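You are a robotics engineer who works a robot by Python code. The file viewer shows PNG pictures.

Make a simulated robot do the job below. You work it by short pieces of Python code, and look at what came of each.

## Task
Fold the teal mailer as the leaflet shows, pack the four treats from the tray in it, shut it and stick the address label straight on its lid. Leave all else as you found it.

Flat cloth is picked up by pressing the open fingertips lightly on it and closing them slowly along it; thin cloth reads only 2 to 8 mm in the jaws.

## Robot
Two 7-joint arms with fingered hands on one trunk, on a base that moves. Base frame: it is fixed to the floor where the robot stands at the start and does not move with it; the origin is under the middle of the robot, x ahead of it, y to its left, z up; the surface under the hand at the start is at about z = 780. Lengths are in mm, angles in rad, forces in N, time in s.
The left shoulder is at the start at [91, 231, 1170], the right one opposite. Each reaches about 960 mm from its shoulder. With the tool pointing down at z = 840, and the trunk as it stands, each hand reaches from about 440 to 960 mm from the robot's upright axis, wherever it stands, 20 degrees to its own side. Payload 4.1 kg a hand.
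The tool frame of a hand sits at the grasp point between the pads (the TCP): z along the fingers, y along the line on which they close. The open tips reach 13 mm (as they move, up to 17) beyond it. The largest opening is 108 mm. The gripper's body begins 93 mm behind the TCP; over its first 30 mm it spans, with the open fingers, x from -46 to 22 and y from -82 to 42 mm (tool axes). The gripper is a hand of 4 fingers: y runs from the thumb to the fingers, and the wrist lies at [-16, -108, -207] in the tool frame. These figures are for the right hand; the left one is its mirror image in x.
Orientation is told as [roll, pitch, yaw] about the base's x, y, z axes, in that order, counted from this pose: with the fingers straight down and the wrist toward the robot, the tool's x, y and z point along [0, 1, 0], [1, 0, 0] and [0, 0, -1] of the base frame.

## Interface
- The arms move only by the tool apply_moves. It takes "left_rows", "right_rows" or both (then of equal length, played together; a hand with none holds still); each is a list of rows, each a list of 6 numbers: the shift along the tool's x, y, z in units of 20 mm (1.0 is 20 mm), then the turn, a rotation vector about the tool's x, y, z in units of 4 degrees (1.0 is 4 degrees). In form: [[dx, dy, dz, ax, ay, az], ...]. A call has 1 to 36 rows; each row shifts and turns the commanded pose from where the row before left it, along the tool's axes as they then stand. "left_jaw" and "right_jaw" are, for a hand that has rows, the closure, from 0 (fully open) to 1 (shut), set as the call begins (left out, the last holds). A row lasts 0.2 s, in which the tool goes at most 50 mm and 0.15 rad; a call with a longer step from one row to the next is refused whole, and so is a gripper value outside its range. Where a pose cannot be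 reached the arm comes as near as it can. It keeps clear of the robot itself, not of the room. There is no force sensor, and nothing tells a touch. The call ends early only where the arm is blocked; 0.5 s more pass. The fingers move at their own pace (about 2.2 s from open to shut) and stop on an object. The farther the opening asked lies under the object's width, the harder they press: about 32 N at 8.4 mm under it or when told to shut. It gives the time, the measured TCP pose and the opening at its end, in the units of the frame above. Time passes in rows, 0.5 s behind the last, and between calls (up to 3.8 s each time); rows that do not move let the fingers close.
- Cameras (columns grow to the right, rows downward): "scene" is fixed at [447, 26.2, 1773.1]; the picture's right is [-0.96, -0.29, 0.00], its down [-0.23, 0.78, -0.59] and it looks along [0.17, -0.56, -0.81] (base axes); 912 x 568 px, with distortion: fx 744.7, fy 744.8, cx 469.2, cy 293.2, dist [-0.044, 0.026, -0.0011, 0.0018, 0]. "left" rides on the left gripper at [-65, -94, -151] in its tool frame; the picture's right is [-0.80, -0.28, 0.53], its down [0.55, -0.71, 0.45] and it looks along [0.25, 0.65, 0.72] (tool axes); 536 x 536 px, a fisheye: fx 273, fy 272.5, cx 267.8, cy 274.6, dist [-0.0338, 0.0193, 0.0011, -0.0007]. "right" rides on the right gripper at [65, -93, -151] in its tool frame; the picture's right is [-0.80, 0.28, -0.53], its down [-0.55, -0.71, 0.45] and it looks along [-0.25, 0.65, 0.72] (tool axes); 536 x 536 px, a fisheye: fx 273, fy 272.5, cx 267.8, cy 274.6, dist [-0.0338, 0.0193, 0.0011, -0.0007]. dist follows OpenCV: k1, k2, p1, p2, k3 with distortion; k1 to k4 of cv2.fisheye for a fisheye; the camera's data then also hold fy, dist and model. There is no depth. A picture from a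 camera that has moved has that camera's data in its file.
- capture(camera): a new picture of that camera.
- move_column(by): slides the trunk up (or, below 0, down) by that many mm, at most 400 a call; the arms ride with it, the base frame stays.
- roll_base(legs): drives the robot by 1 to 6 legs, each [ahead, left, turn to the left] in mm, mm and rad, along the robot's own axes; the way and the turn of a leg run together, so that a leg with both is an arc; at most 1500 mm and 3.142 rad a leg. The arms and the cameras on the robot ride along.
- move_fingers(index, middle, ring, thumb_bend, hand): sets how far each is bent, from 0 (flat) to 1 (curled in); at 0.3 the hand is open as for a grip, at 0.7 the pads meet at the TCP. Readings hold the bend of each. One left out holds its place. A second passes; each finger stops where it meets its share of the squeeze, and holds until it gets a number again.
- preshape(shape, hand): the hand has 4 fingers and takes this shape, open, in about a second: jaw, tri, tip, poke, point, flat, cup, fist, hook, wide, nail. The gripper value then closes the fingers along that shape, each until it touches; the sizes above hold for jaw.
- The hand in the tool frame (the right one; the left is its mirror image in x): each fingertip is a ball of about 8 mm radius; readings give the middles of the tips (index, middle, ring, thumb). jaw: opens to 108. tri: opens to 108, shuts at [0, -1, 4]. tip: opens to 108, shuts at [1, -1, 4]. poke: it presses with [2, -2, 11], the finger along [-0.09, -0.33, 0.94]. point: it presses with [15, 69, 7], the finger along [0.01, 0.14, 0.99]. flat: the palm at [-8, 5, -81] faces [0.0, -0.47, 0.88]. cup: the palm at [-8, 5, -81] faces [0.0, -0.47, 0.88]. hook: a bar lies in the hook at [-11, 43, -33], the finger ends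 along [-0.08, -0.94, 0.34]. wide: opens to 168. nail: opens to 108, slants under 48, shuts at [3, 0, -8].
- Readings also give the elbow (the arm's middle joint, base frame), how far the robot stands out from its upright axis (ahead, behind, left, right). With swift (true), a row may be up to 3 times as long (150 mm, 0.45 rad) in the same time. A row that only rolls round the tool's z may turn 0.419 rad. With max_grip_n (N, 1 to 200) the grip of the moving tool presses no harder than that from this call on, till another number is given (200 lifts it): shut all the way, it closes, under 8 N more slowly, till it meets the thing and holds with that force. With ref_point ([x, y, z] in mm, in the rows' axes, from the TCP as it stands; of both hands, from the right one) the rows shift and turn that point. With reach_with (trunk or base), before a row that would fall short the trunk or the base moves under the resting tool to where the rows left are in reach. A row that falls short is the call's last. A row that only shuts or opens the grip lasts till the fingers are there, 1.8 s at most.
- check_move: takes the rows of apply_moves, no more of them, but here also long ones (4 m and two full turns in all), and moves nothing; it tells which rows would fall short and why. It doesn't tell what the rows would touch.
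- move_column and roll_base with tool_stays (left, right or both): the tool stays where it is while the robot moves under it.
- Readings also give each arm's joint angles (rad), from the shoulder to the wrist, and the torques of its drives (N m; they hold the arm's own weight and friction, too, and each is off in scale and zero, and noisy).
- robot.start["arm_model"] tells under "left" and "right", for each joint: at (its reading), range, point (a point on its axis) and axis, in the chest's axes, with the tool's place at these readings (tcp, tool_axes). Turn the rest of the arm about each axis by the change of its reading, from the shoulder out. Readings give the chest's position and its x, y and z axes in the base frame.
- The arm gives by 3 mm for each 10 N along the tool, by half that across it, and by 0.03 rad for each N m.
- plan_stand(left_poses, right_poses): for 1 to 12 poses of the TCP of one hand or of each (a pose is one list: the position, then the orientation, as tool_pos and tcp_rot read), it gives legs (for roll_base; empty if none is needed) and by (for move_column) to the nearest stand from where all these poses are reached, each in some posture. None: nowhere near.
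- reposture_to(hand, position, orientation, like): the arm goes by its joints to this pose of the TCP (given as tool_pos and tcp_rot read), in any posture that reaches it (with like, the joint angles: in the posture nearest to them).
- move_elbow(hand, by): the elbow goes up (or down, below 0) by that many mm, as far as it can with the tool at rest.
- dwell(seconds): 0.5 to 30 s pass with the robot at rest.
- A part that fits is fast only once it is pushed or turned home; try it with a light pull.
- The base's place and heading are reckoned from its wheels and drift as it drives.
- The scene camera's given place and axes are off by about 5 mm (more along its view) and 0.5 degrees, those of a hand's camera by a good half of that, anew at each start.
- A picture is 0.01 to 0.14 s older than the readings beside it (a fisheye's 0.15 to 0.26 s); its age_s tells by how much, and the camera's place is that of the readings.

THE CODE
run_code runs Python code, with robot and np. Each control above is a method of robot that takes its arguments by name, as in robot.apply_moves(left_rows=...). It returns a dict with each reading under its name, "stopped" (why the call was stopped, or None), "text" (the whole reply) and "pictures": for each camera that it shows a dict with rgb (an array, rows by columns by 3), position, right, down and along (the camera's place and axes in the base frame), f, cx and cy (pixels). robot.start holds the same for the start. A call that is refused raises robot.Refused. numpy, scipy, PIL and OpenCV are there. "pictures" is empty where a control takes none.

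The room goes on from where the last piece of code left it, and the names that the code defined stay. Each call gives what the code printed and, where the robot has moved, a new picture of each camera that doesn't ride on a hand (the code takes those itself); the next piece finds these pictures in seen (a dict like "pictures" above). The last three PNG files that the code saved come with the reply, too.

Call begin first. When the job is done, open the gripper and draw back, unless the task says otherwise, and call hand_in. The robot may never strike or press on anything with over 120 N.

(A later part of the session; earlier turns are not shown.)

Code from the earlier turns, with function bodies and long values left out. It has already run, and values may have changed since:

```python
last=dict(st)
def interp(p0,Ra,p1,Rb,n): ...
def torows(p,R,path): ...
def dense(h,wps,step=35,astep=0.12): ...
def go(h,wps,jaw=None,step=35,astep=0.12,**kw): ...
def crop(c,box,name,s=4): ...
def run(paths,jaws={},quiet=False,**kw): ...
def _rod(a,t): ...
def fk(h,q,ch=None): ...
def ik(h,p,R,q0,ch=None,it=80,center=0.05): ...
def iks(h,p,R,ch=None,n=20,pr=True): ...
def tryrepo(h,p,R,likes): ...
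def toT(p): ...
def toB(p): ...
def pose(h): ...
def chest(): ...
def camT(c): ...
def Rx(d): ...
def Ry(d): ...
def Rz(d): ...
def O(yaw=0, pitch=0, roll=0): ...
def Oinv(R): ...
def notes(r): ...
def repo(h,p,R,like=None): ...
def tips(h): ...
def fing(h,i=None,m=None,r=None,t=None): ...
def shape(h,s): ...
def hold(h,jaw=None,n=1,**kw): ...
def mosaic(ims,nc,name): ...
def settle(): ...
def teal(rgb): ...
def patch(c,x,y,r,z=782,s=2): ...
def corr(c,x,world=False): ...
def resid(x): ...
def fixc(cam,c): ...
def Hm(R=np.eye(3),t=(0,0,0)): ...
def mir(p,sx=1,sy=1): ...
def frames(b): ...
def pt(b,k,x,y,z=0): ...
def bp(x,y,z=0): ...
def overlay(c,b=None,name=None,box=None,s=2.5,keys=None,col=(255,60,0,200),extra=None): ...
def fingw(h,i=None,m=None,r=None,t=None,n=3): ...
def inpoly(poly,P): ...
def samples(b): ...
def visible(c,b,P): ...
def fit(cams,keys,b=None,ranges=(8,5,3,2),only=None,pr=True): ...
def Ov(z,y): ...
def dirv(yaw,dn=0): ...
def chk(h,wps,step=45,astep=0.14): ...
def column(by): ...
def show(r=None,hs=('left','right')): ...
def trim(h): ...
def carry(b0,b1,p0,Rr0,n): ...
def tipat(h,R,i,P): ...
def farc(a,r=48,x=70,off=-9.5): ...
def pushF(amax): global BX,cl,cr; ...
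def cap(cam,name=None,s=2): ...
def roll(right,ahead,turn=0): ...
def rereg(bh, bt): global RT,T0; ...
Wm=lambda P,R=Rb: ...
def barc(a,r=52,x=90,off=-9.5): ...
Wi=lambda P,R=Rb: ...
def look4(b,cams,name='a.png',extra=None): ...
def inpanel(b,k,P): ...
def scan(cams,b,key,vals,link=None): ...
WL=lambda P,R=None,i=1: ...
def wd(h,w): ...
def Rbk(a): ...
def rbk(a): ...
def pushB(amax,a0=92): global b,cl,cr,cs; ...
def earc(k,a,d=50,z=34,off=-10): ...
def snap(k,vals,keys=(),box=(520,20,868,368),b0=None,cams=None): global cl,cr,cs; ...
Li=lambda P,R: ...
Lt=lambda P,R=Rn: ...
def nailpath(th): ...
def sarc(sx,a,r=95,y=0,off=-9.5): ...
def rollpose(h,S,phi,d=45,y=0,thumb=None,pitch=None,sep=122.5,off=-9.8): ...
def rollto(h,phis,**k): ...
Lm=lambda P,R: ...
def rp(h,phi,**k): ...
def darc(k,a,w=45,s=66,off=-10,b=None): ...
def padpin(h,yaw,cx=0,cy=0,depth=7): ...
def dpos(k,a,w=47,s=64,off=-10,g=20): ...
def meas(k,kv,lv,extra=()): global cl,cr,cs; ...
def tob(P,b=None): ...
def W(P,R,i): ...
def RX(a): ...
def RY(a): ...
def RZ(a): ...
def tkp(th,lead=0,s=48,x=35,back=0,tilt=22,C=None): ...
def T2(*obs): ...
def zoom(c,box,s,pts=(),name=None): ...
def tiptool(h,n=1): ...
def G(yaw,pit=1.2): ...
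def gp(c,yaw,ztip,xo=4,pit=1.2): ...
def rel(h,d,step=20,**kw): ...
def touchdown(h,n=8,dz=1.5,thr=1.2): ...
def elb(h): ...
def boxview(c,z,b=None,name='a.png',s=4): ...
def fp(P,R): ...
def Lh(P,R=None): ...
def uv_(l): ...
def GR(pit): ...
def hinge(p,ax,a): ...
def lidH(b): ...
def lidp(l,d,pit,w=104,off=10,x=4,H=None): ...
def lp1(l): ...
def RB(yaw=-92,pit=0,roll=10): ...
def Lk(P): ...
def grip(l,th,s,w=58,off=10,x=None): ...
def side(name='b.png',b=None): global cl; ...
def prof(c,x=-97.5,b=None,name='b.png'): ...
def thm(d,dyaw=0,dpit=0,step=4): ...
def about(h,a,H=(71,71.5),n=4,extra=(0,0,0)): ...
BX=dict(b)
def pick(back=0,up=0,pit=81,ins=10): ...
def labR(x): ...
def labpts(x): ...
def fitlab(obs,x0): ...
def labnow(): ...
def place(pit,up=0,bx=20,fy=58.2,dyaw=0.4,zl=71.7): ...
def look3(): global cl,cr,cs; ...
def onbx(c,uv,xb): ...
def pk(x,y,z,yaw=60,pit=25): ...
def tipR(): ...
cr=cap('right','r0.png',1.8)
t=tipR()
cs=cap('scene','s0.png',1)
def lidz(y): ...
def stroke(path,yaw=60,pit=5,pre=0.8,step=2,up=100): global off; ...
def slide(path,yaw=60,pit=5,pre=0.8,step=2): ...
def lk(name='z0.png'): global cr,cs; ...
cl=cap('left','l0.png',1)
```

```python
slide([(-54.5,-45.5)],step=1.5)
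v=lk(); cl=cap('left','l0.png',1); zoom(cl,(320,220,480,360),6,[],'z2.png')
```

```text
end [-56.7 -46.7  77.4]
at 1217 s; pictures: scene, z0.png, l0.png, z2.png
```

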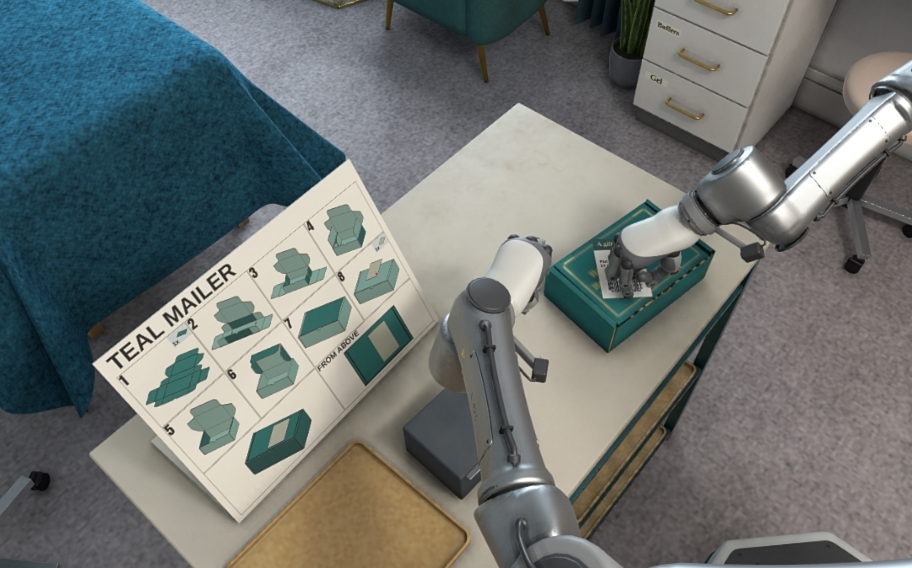

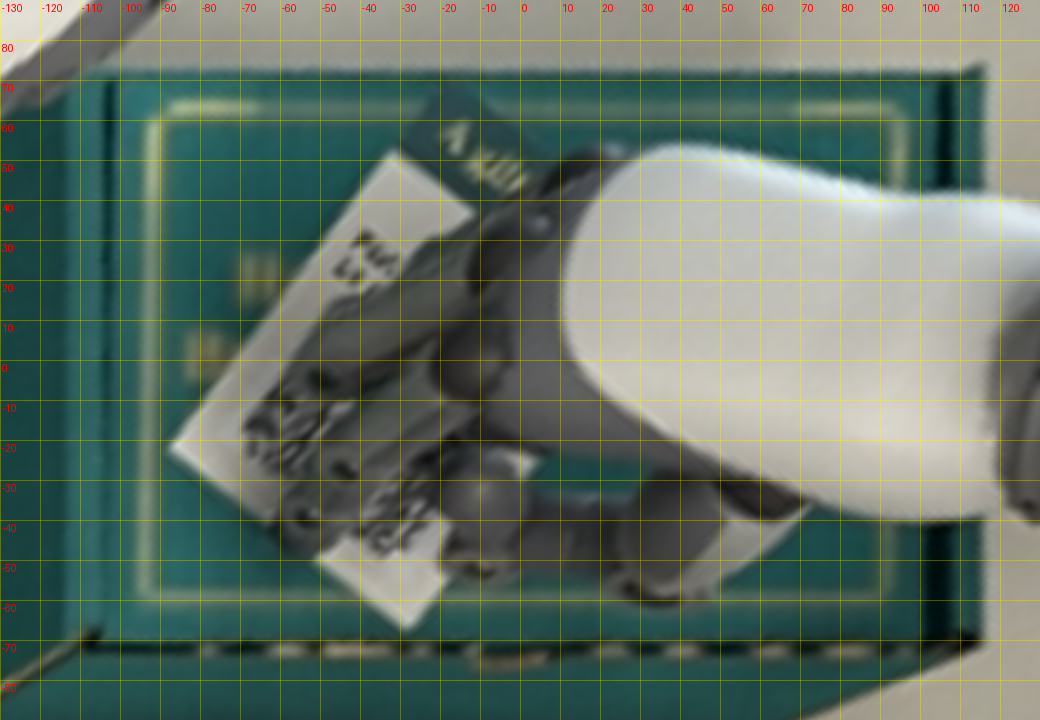

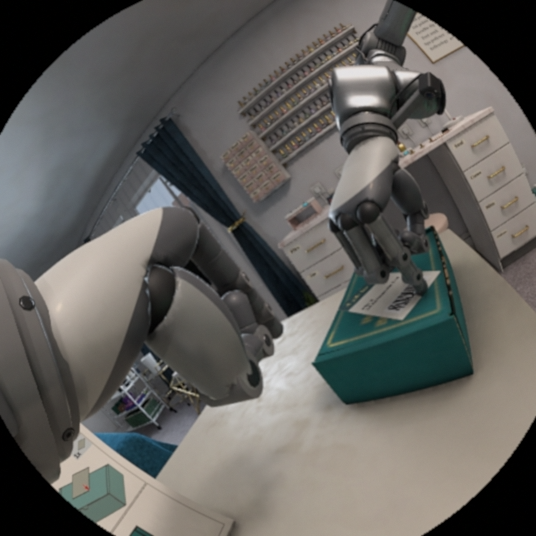

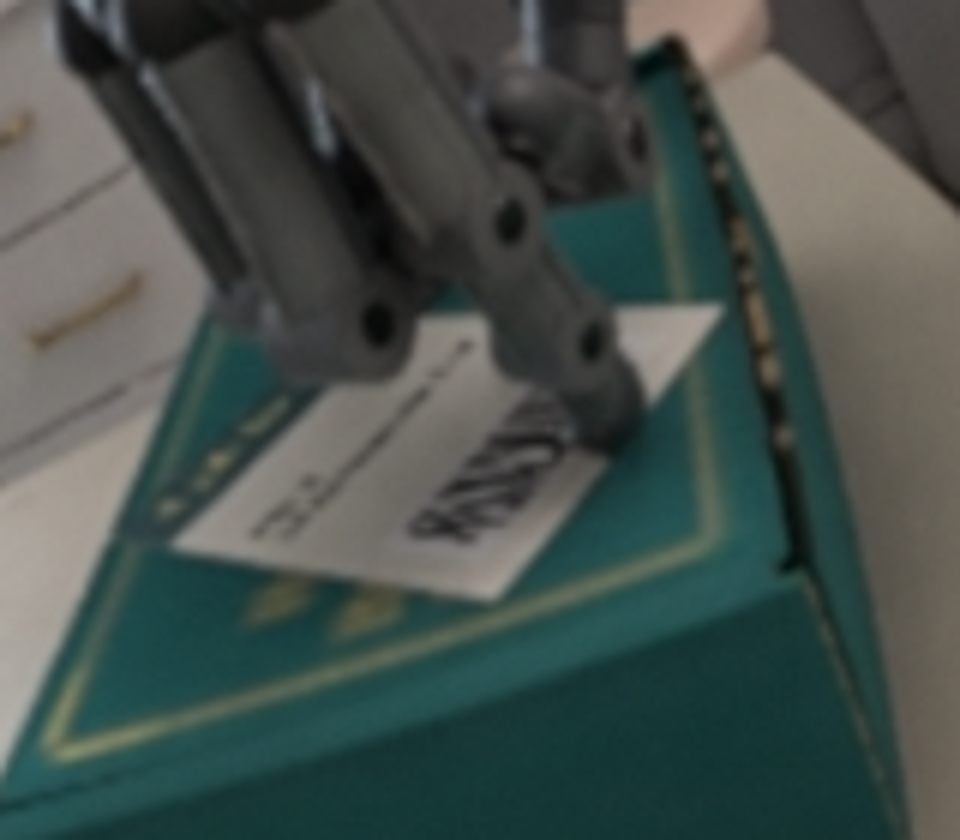

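```python
slide([(-59,-51)],step=2,pre=-0.5)
t=tipR()
go('right',[pk(t[0],t[1],105,60,5)],step=8,quiet=True)
def probe(x,y,yaw,pit,z0=88):
    go('right',[pk(x,y,105,yaw,pit),pk(x,y,z0+3,yaw,pit)],step=12,quiet=True)
    z=z0
    while z>72:
        go('right',[pk(x,y,z,yaw,pit)],step=2,quiet=True); t=tipR(); print(z,t.round(1),end='; ')
        if t[2]-z>1.2: break
        z-=2
    print()
chk('right',[pk(65,-10,105,60,-25),pk(65,-10,80,60,-25)])
v=lk()
```

```text
end [-57.1 -47.6  77.6]
5 every row is in reach
right fingertips at the last pose, as now bent (base frame): [[368.0, -793.0, 860.0], [390.0, -795.0, 911.0], [398.0, -810.0, 921.0], [380.0, -782.0, 905.0]]
at 1220 s; pictures: scene, r0.png, z1.png, z0.png
```

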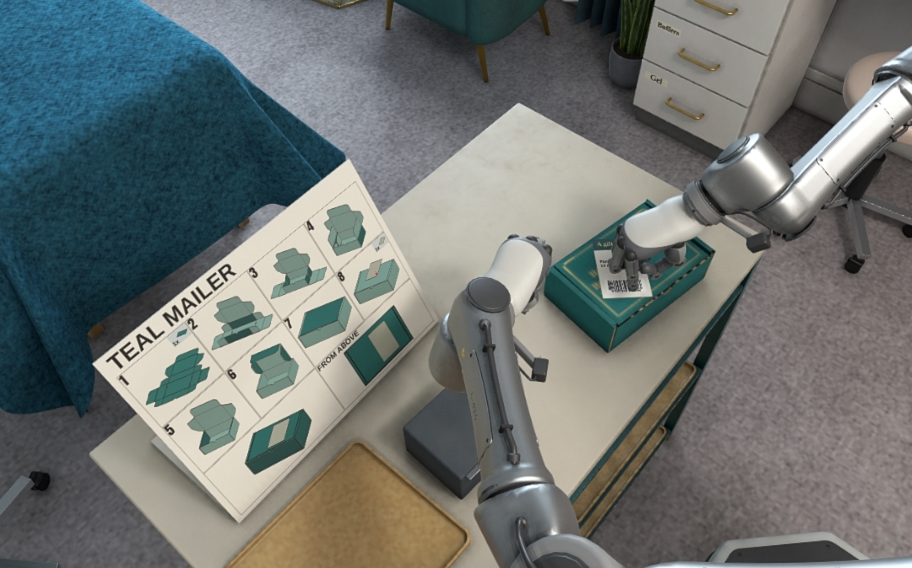

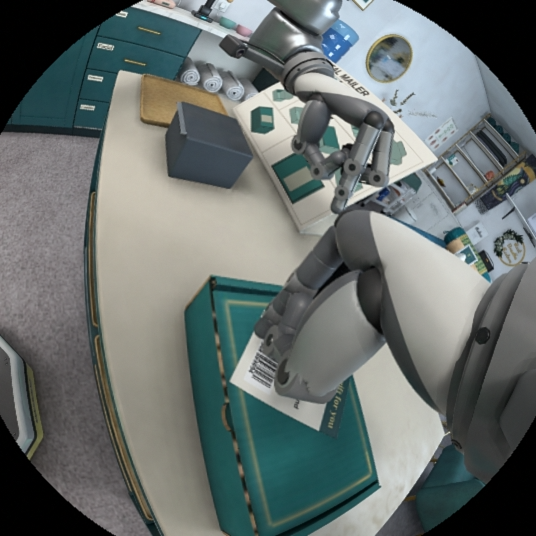

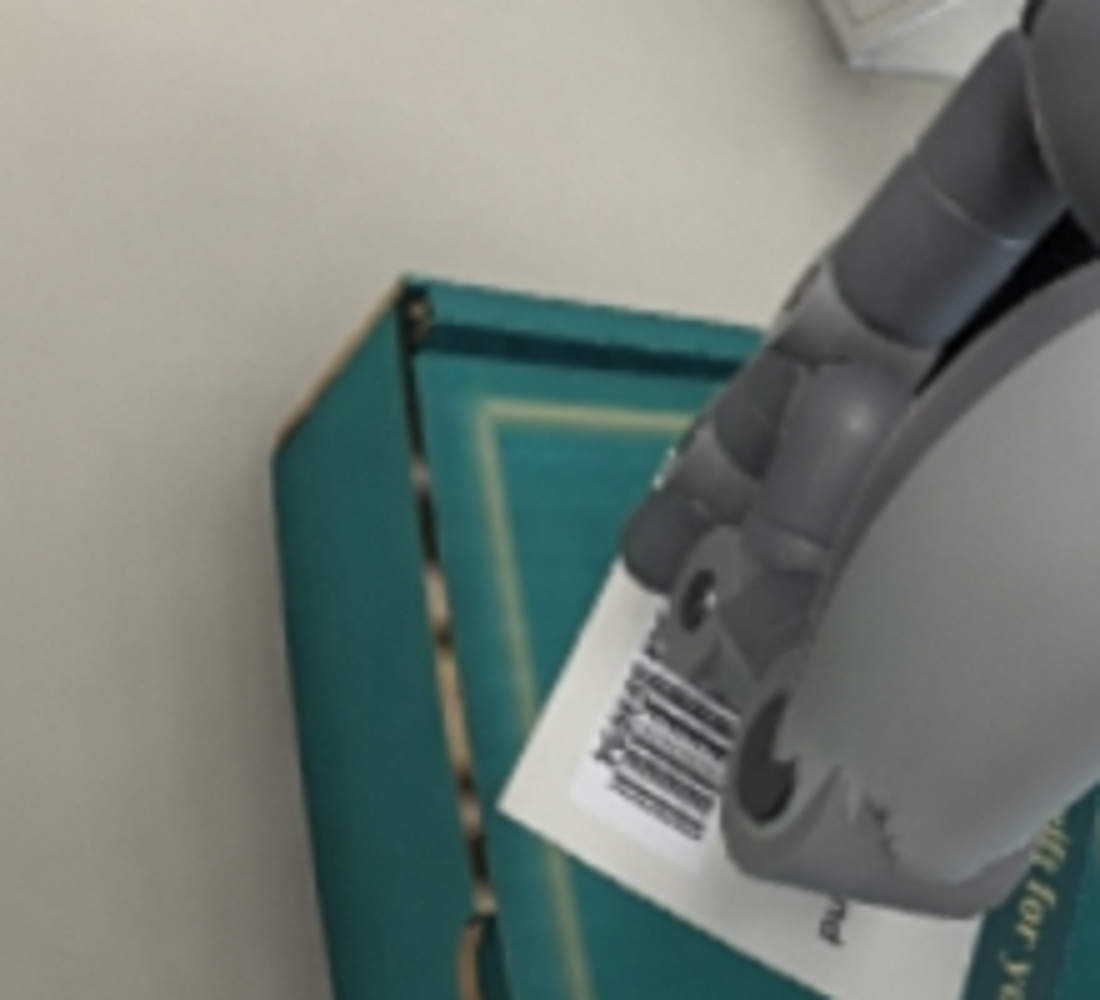

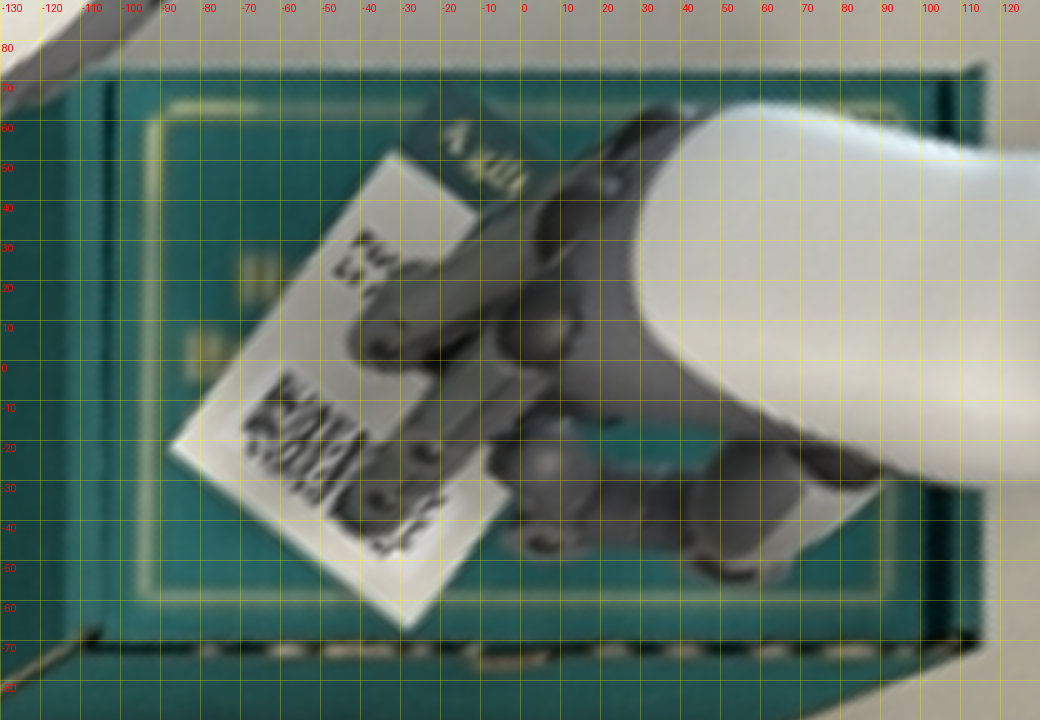

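```python
probe(68,-15,60,-25)
cl=cap('left','l0.png',1); zoom(cl,(350,210,450,290),10,[tips('right')[0]],'z2.png')
cs=cap('scene','s0.png',1); zoom(cs,(620,190,720,270),10,[tips('right')[0]],'z1.png')
print(tiptool('right')[0], tob(tips('right')[0],BX))
```

```text
88 [ 66.5 -15.8  87.3]; 86 [ 66.6 -15.8  84.6]; 84 [ 68.1 -17.1  84.1]; 82 [ 66.  -16.3  80.8]; 80 [ 65.7 -17.3  77.9]; 78 [ 65.3 -17.   77.5]; 76 [ 65.9 -16.7  76.4]; 74 [ 64.2 -16.6  75.2]; 
[ 2.2 -3.   2.1] [ 67.49853689 -17.6535046   77.44864838]
at 1227 s; pictures: scene, z2.png, s0.png, z1.png
```

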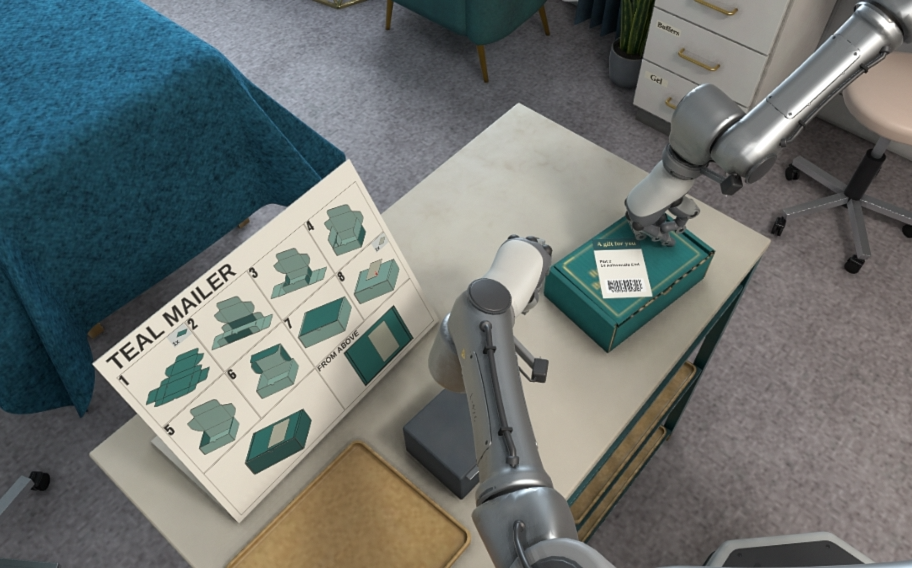

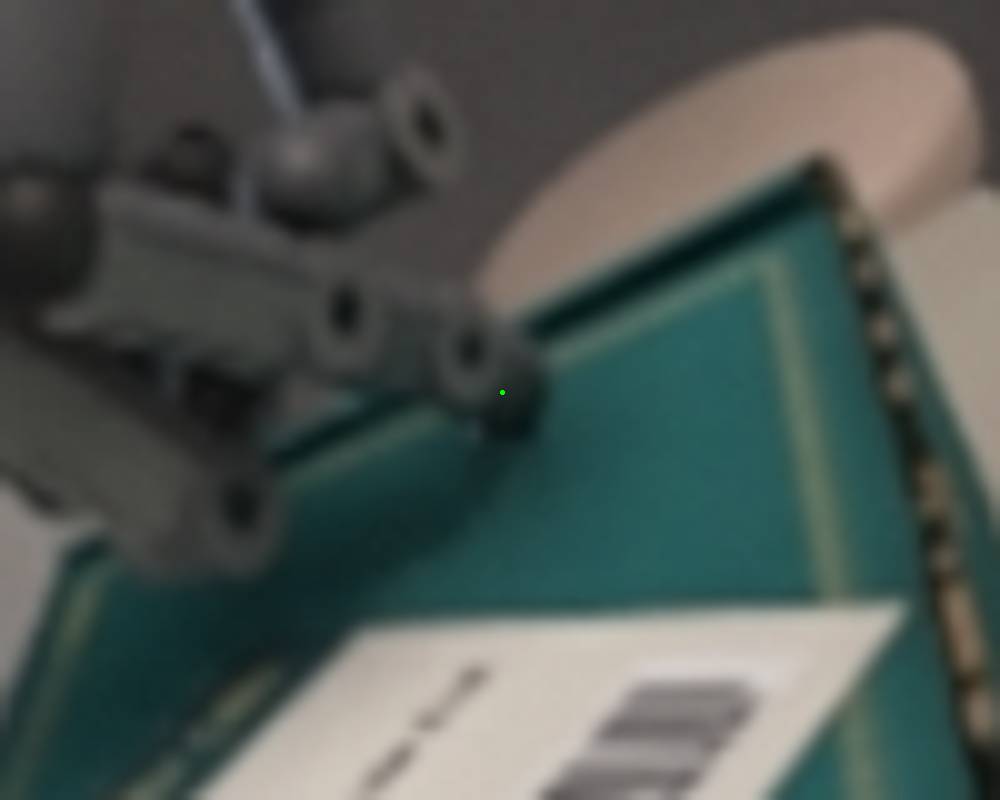

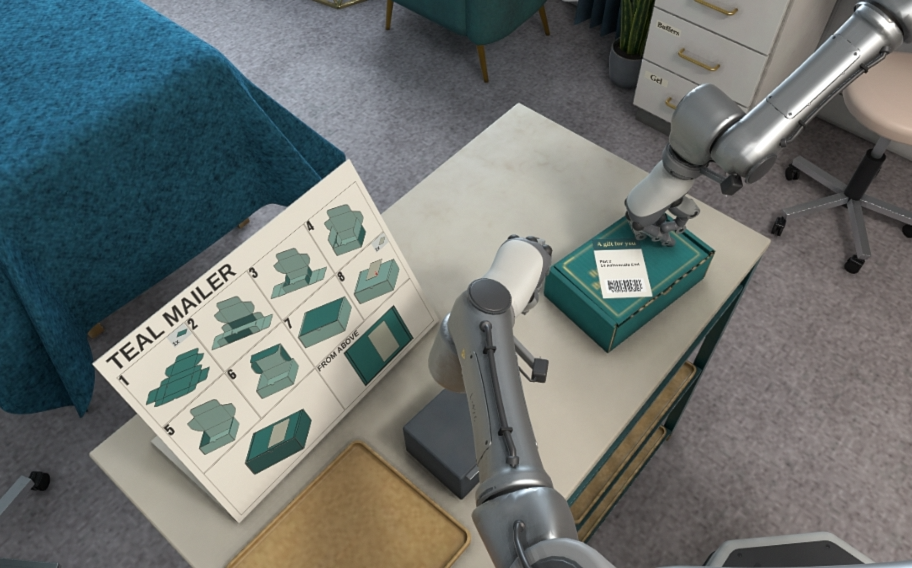

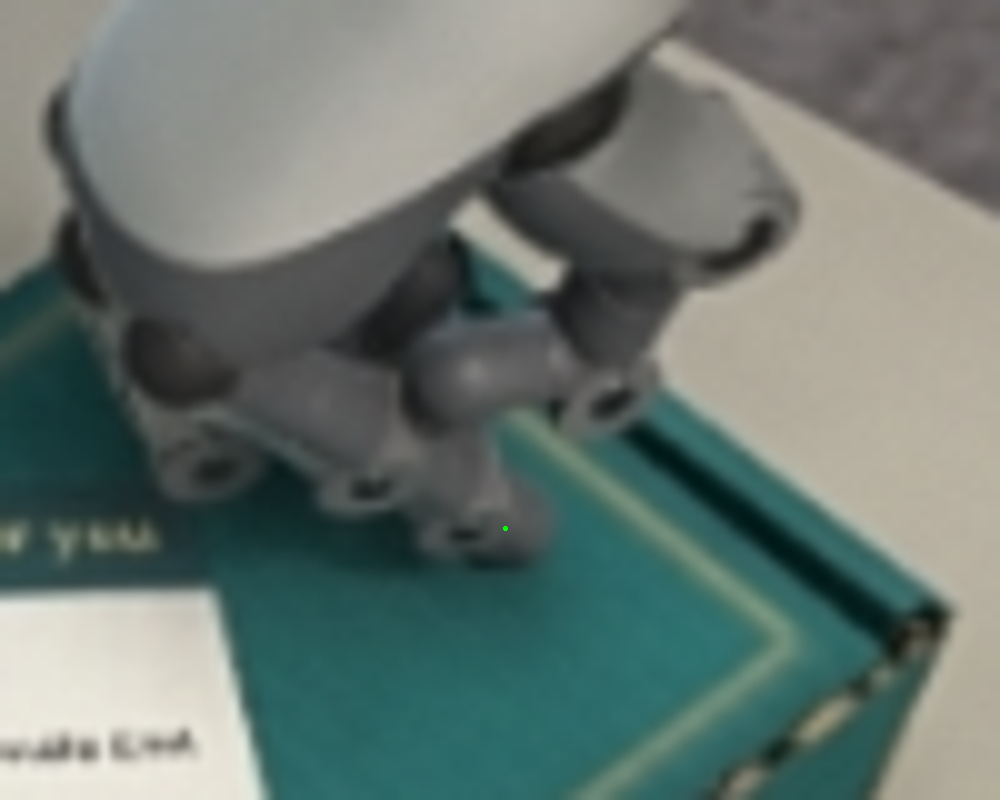

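```python
go('right',[pk(68,-15,110,60,-25),pk(72,-15,120,20,0)],step=10,quiet=True)
shape('right','nail')
print(tiptool('right'), last['right_grip_width'])
for j in (0.6,0.75,0.9):
    hold('right',j,4,max_grip_n=5)
    print(j,last['right_grip_width'],last['right_bend'],tiptool('right').tolist())
cl=cap('left','l0.png',1); zoom(cl,(330,170,450,290),8,[tips('right')[0],tips('right')[3]],'z2.png')
cr=cap('right','r0.png',1); zoom(cr,(200,250,340,390),7,[tips('right')[0],tips('right')[3]],'z1.png')
```

```text
[[ -0.2  60.4   2.5]
 [ -9.1  -4.2 -50.3]
 [-27.   -8.  -60.6]
 [ -6.9 -57.6   2.9]] 99.5
0.6 43.0 [0.6, 0.93, 0.95, 0.3] [[0.40000000000003455, 28.700000000000024, -6.900000000000043], [-9.099999999999964, -4.199999999999994, -50.30000000000002], [-27.000000000000036, -8.000000000000002, -60.60000000000002], [-0.9999999999999718, -30.700000000000006, -8.399999999999993]]
0.75 26.0 [0.69, 0.93, 0.95, 0.29] [[1.9999999999999993, 21.400000000000002, -7.199999999999989], [-8.700000000000028, -3.3000000000000123, -50.90000000000004], [-27.399999999999945, -7.299999999999989, -59.19999999999999], [0.6000000000000445, -21.699999999999996, -8.600000000000007]]
0.9 11.6 [0.72, 0.93, 0.95, 0.3] [[3.0999999999999694, 14.000000000000002, -8.100000000000003], [-8.700000000000028, -3.3000000000000123, -50.90000000000004], [-26.900000000000055, -8.000000000000009, -59.19999999999998], [1.1999999999999857, -13.9, -9.499999999999948]]
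at 1237 s; pictures: scene, z2.png, r0.png, z1.png
```

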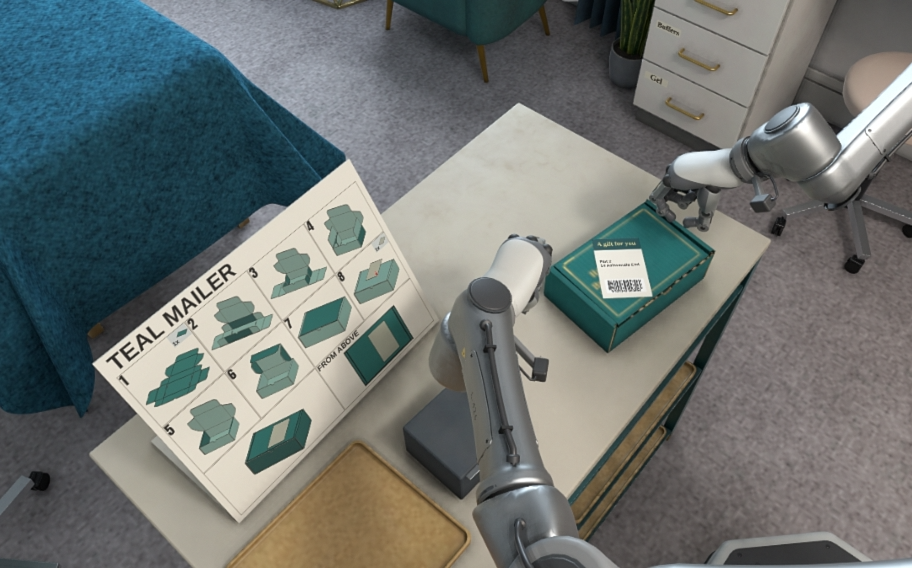

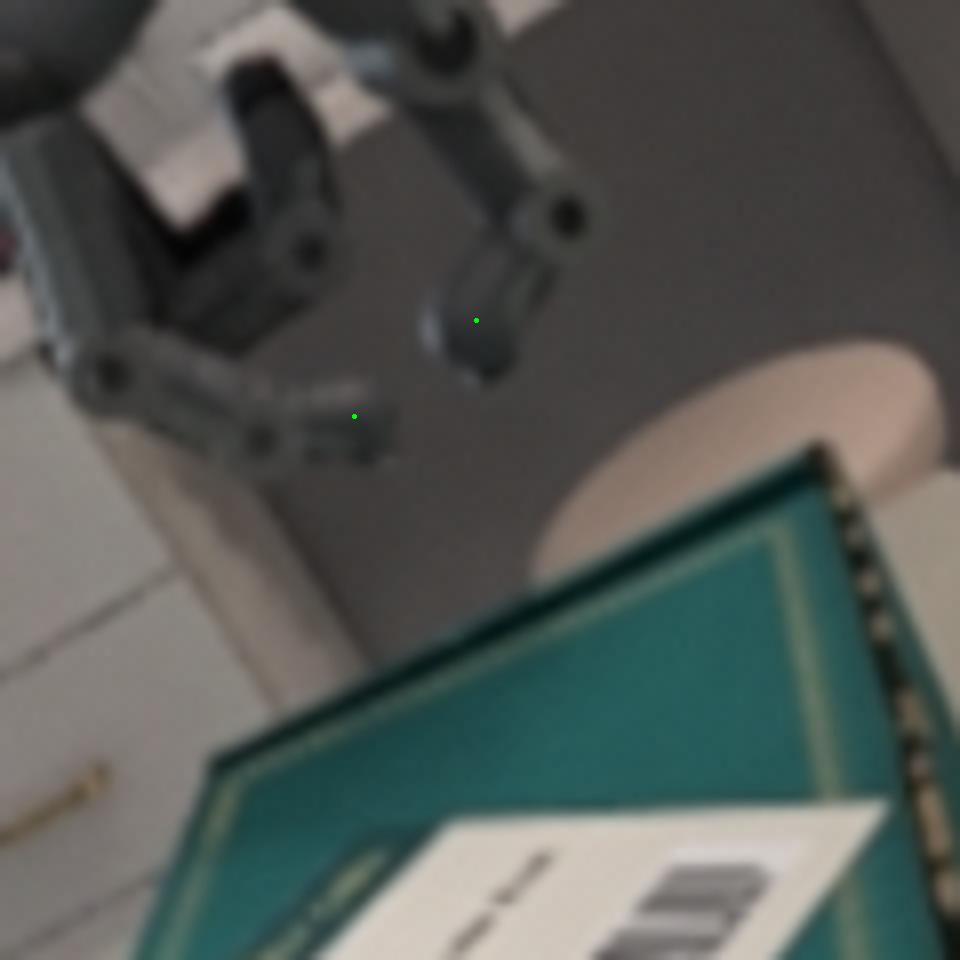

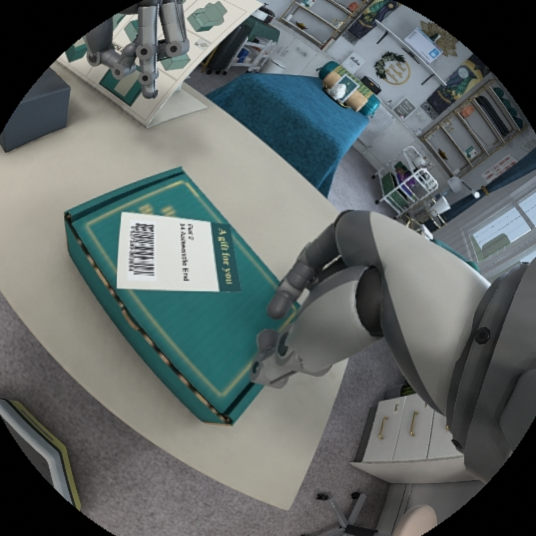

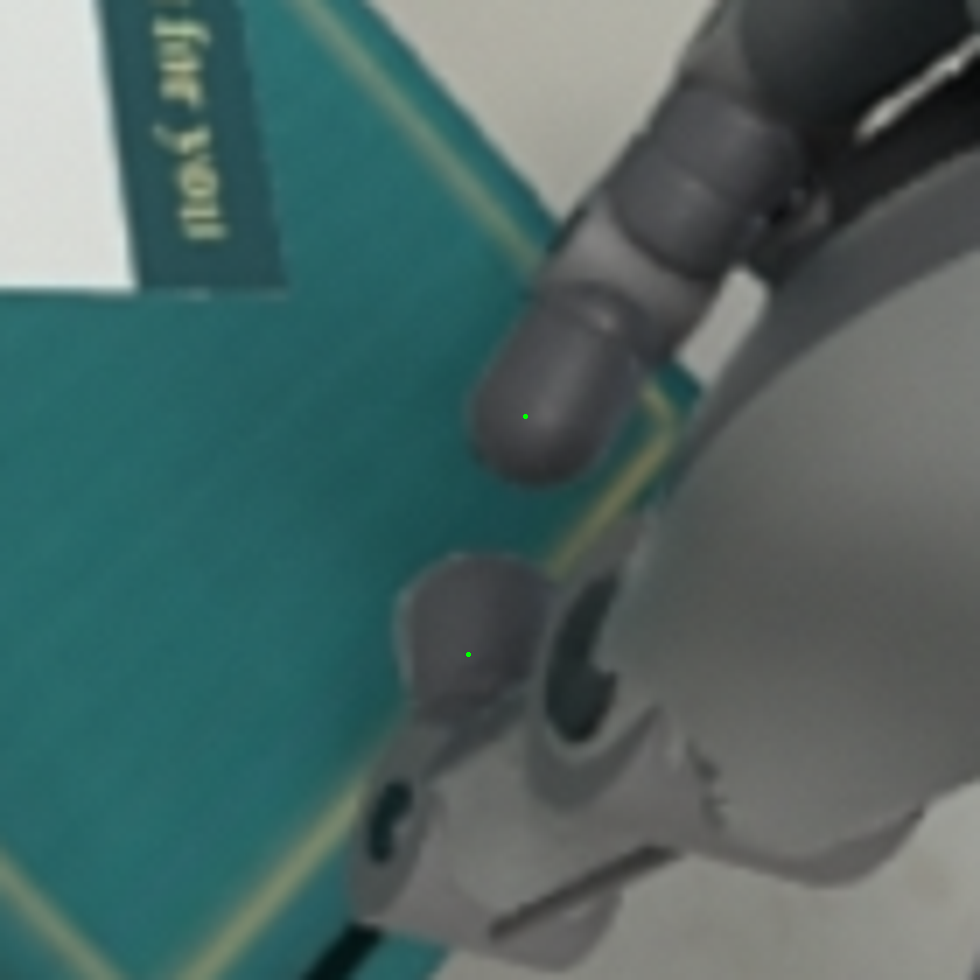

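```python
TR=np.array([3.1,14.0,-8.1])
probe(70,-5,20,0,z0=86)
print([tob(t,BX).round(1) for t in tips('right')[[0,3]]], last['right_joint torques'])
cl=cap('left','l0.png',1); zoom(cl,(350,200,450,290),10,[tips('right')[0],tips('right')[3]],'z2.png')
cs=cap('scene','s0.png',1); zoom(cs,(620,190,720,270),10,[tips('right')[0],tips('right')[3]],'z1.png')
```

```text
86 [67.8 -7.7 85.7]; 84 [68.7 -7.3 82.8]; 82 [69.2 -7.4 80.8]; 80 [68.5 -6.2 78.1]; 78 [67.9 -7.4 78.4]; 76 [66.4 -6.7 78.1]; 
[array([67.4, -8.8, 78.1]), array([ 77.6, -32.3,  79.6])] [15.56, 9.24, 5.51, 3.28, -0.19, 0.05, 0.0]
at 1243 s; pictures: scene, z2.png, s0.png, z1.png
```

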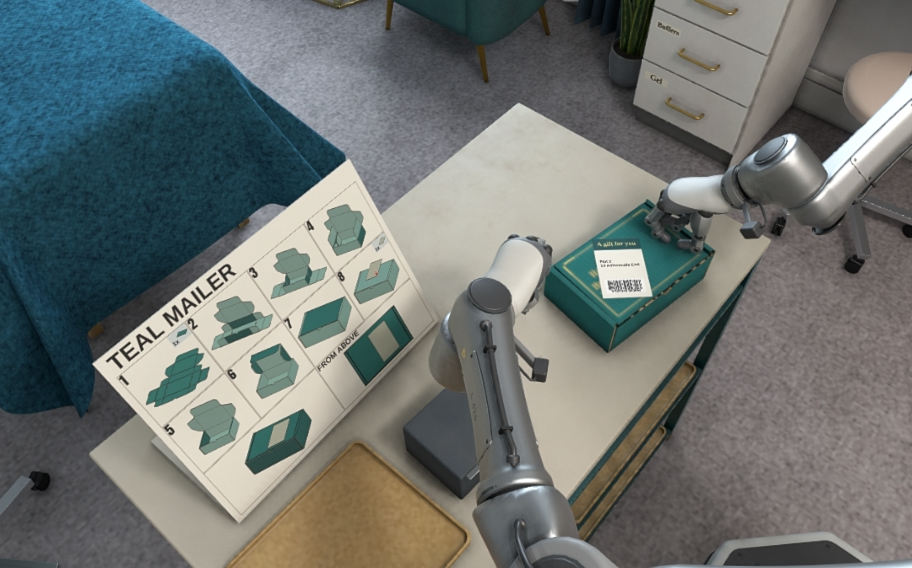

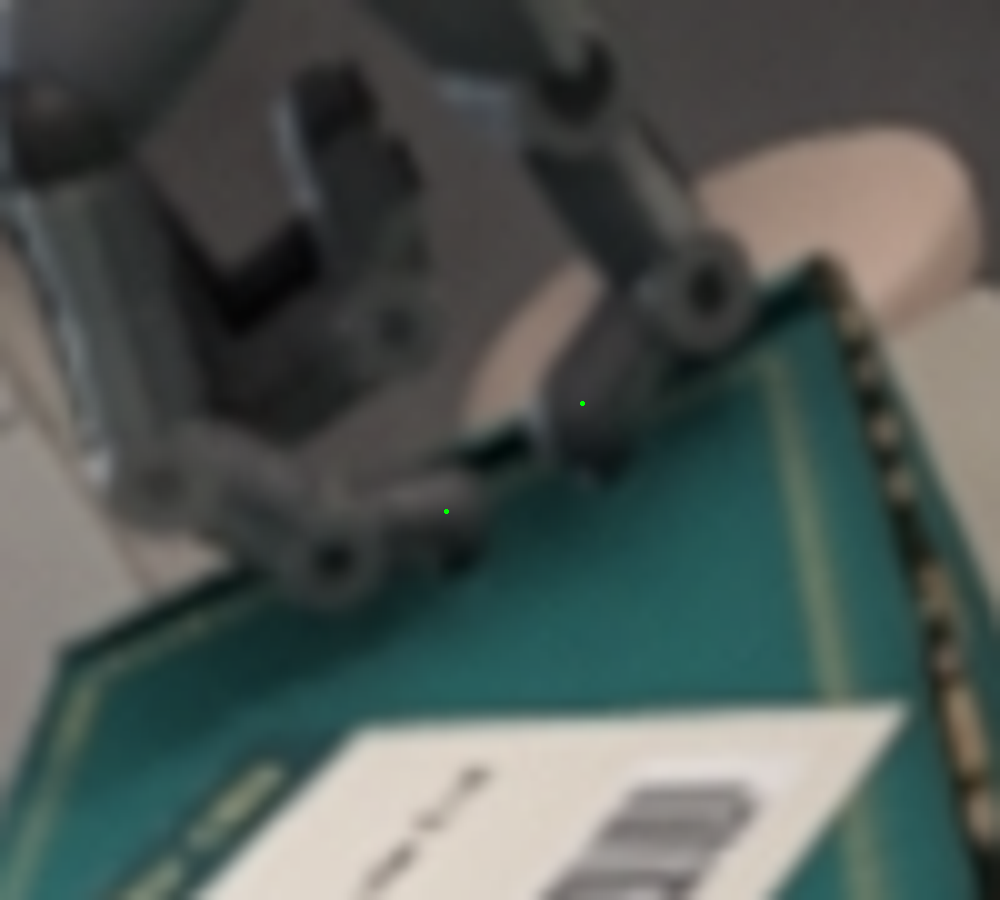

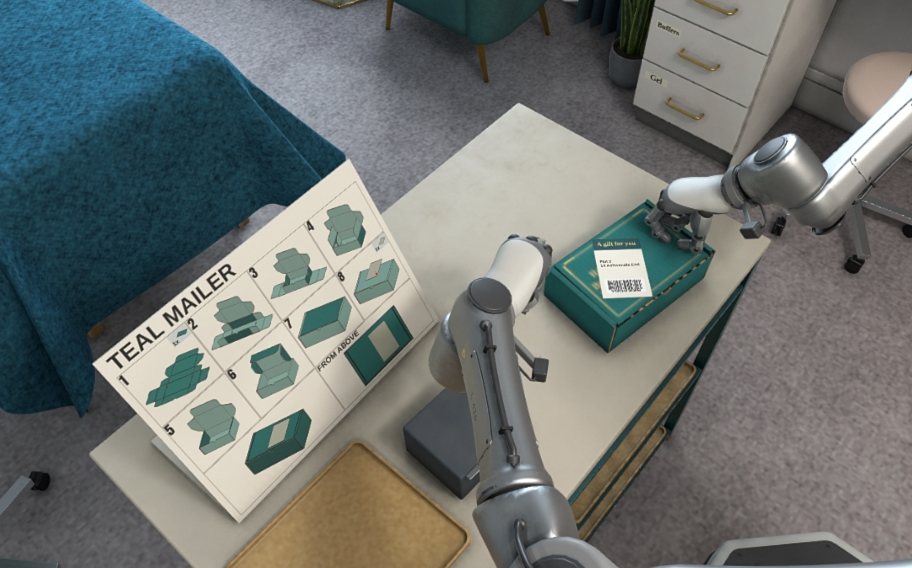

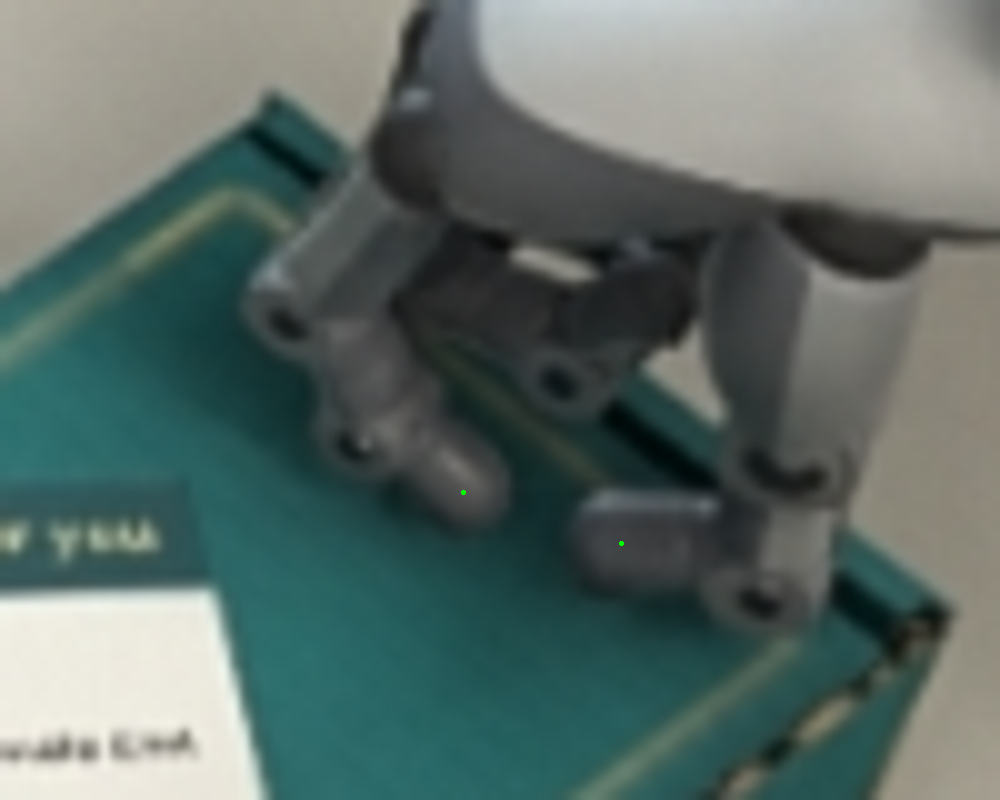

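```python
go('right',[pk(70,-5,115,20,0)],step=10,quiet=True)
hold('right',0.9,1,max_grip_n=25)
shape('right','poke'); settle()
print(tiptool('right')[0])
TR=np.array([3.0,0.0,2.7])
def lidz(y): return 78.0+0.03*y
go('right',[pk(40,-20,115,60,5)],step=12,quiet=True)
v0=lk('z2.png')
stroke([(-56,-57.5)])
slide([(-50.5,-51)],step=1)
v=lk()
```

```text
[1.6 1.5 3.1]
err [-1.5 -0.8]
down [-57.1 -58.1  76.3]
end [-53.3 -53.9  77. ]
at 1255 s; pictures: scene, r0.png, z1.png, z0.png
```

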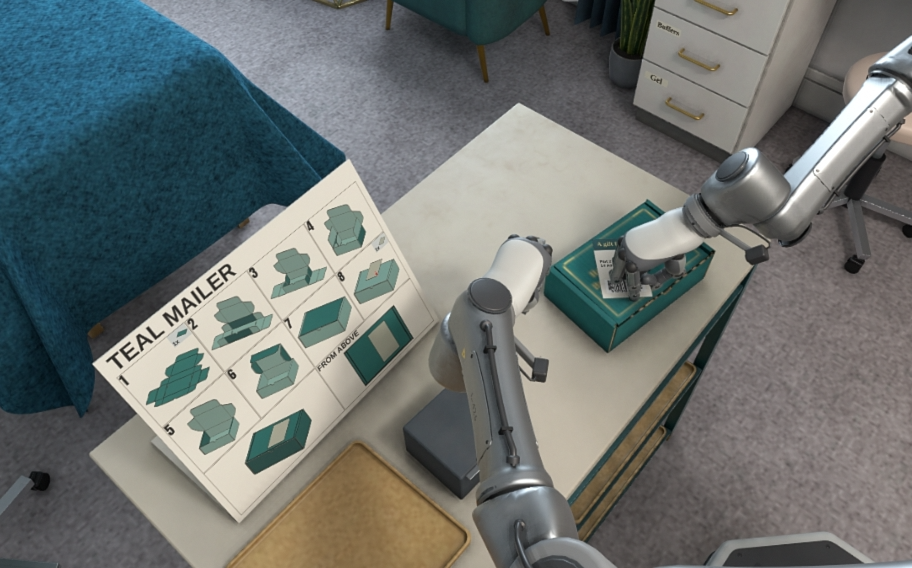

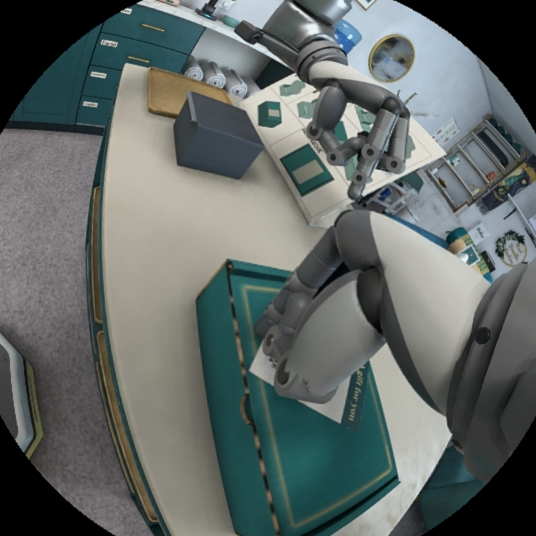

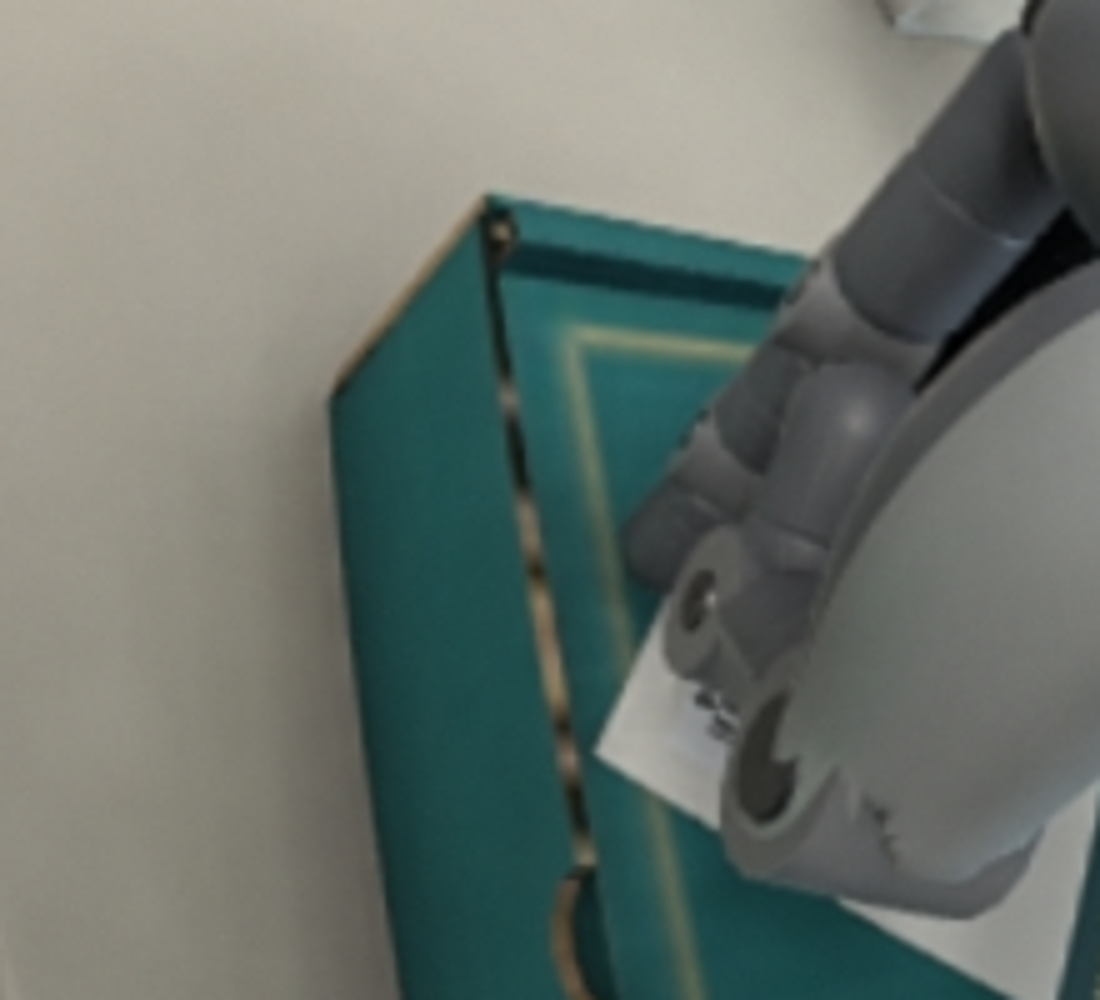

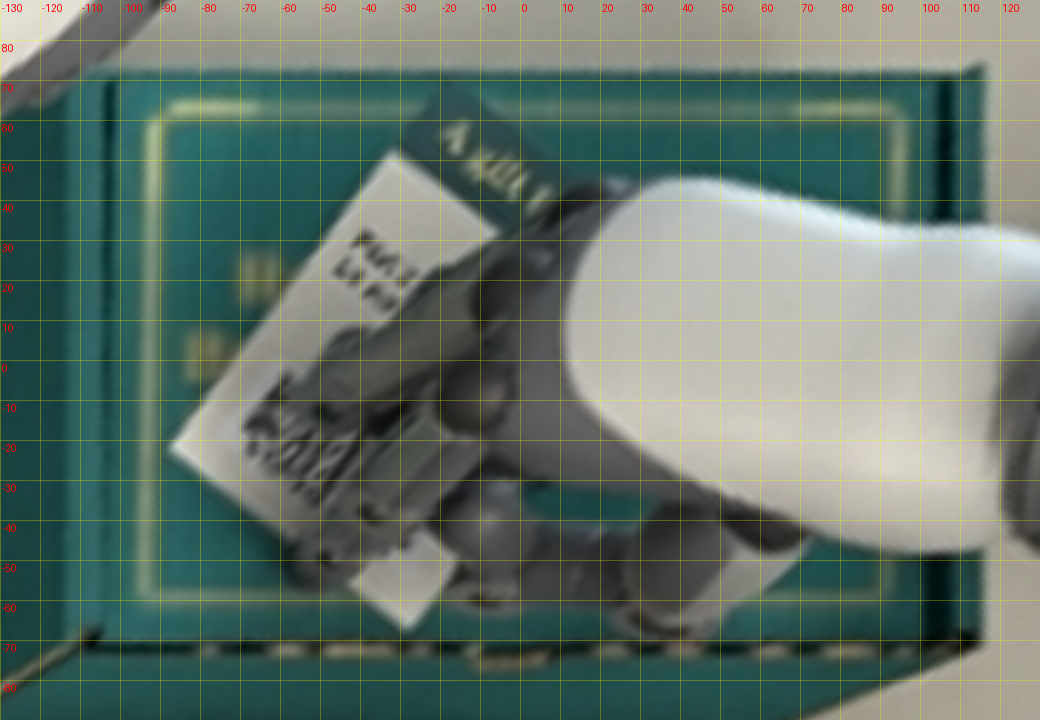

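```python
slide([(-46.5,-46.5)],step=1)
v=lk()
```

```text
end [-49.8 -48.6  76.6]
at 1257 s; pictures: scene, r0.png, z1.png, z0.png
```

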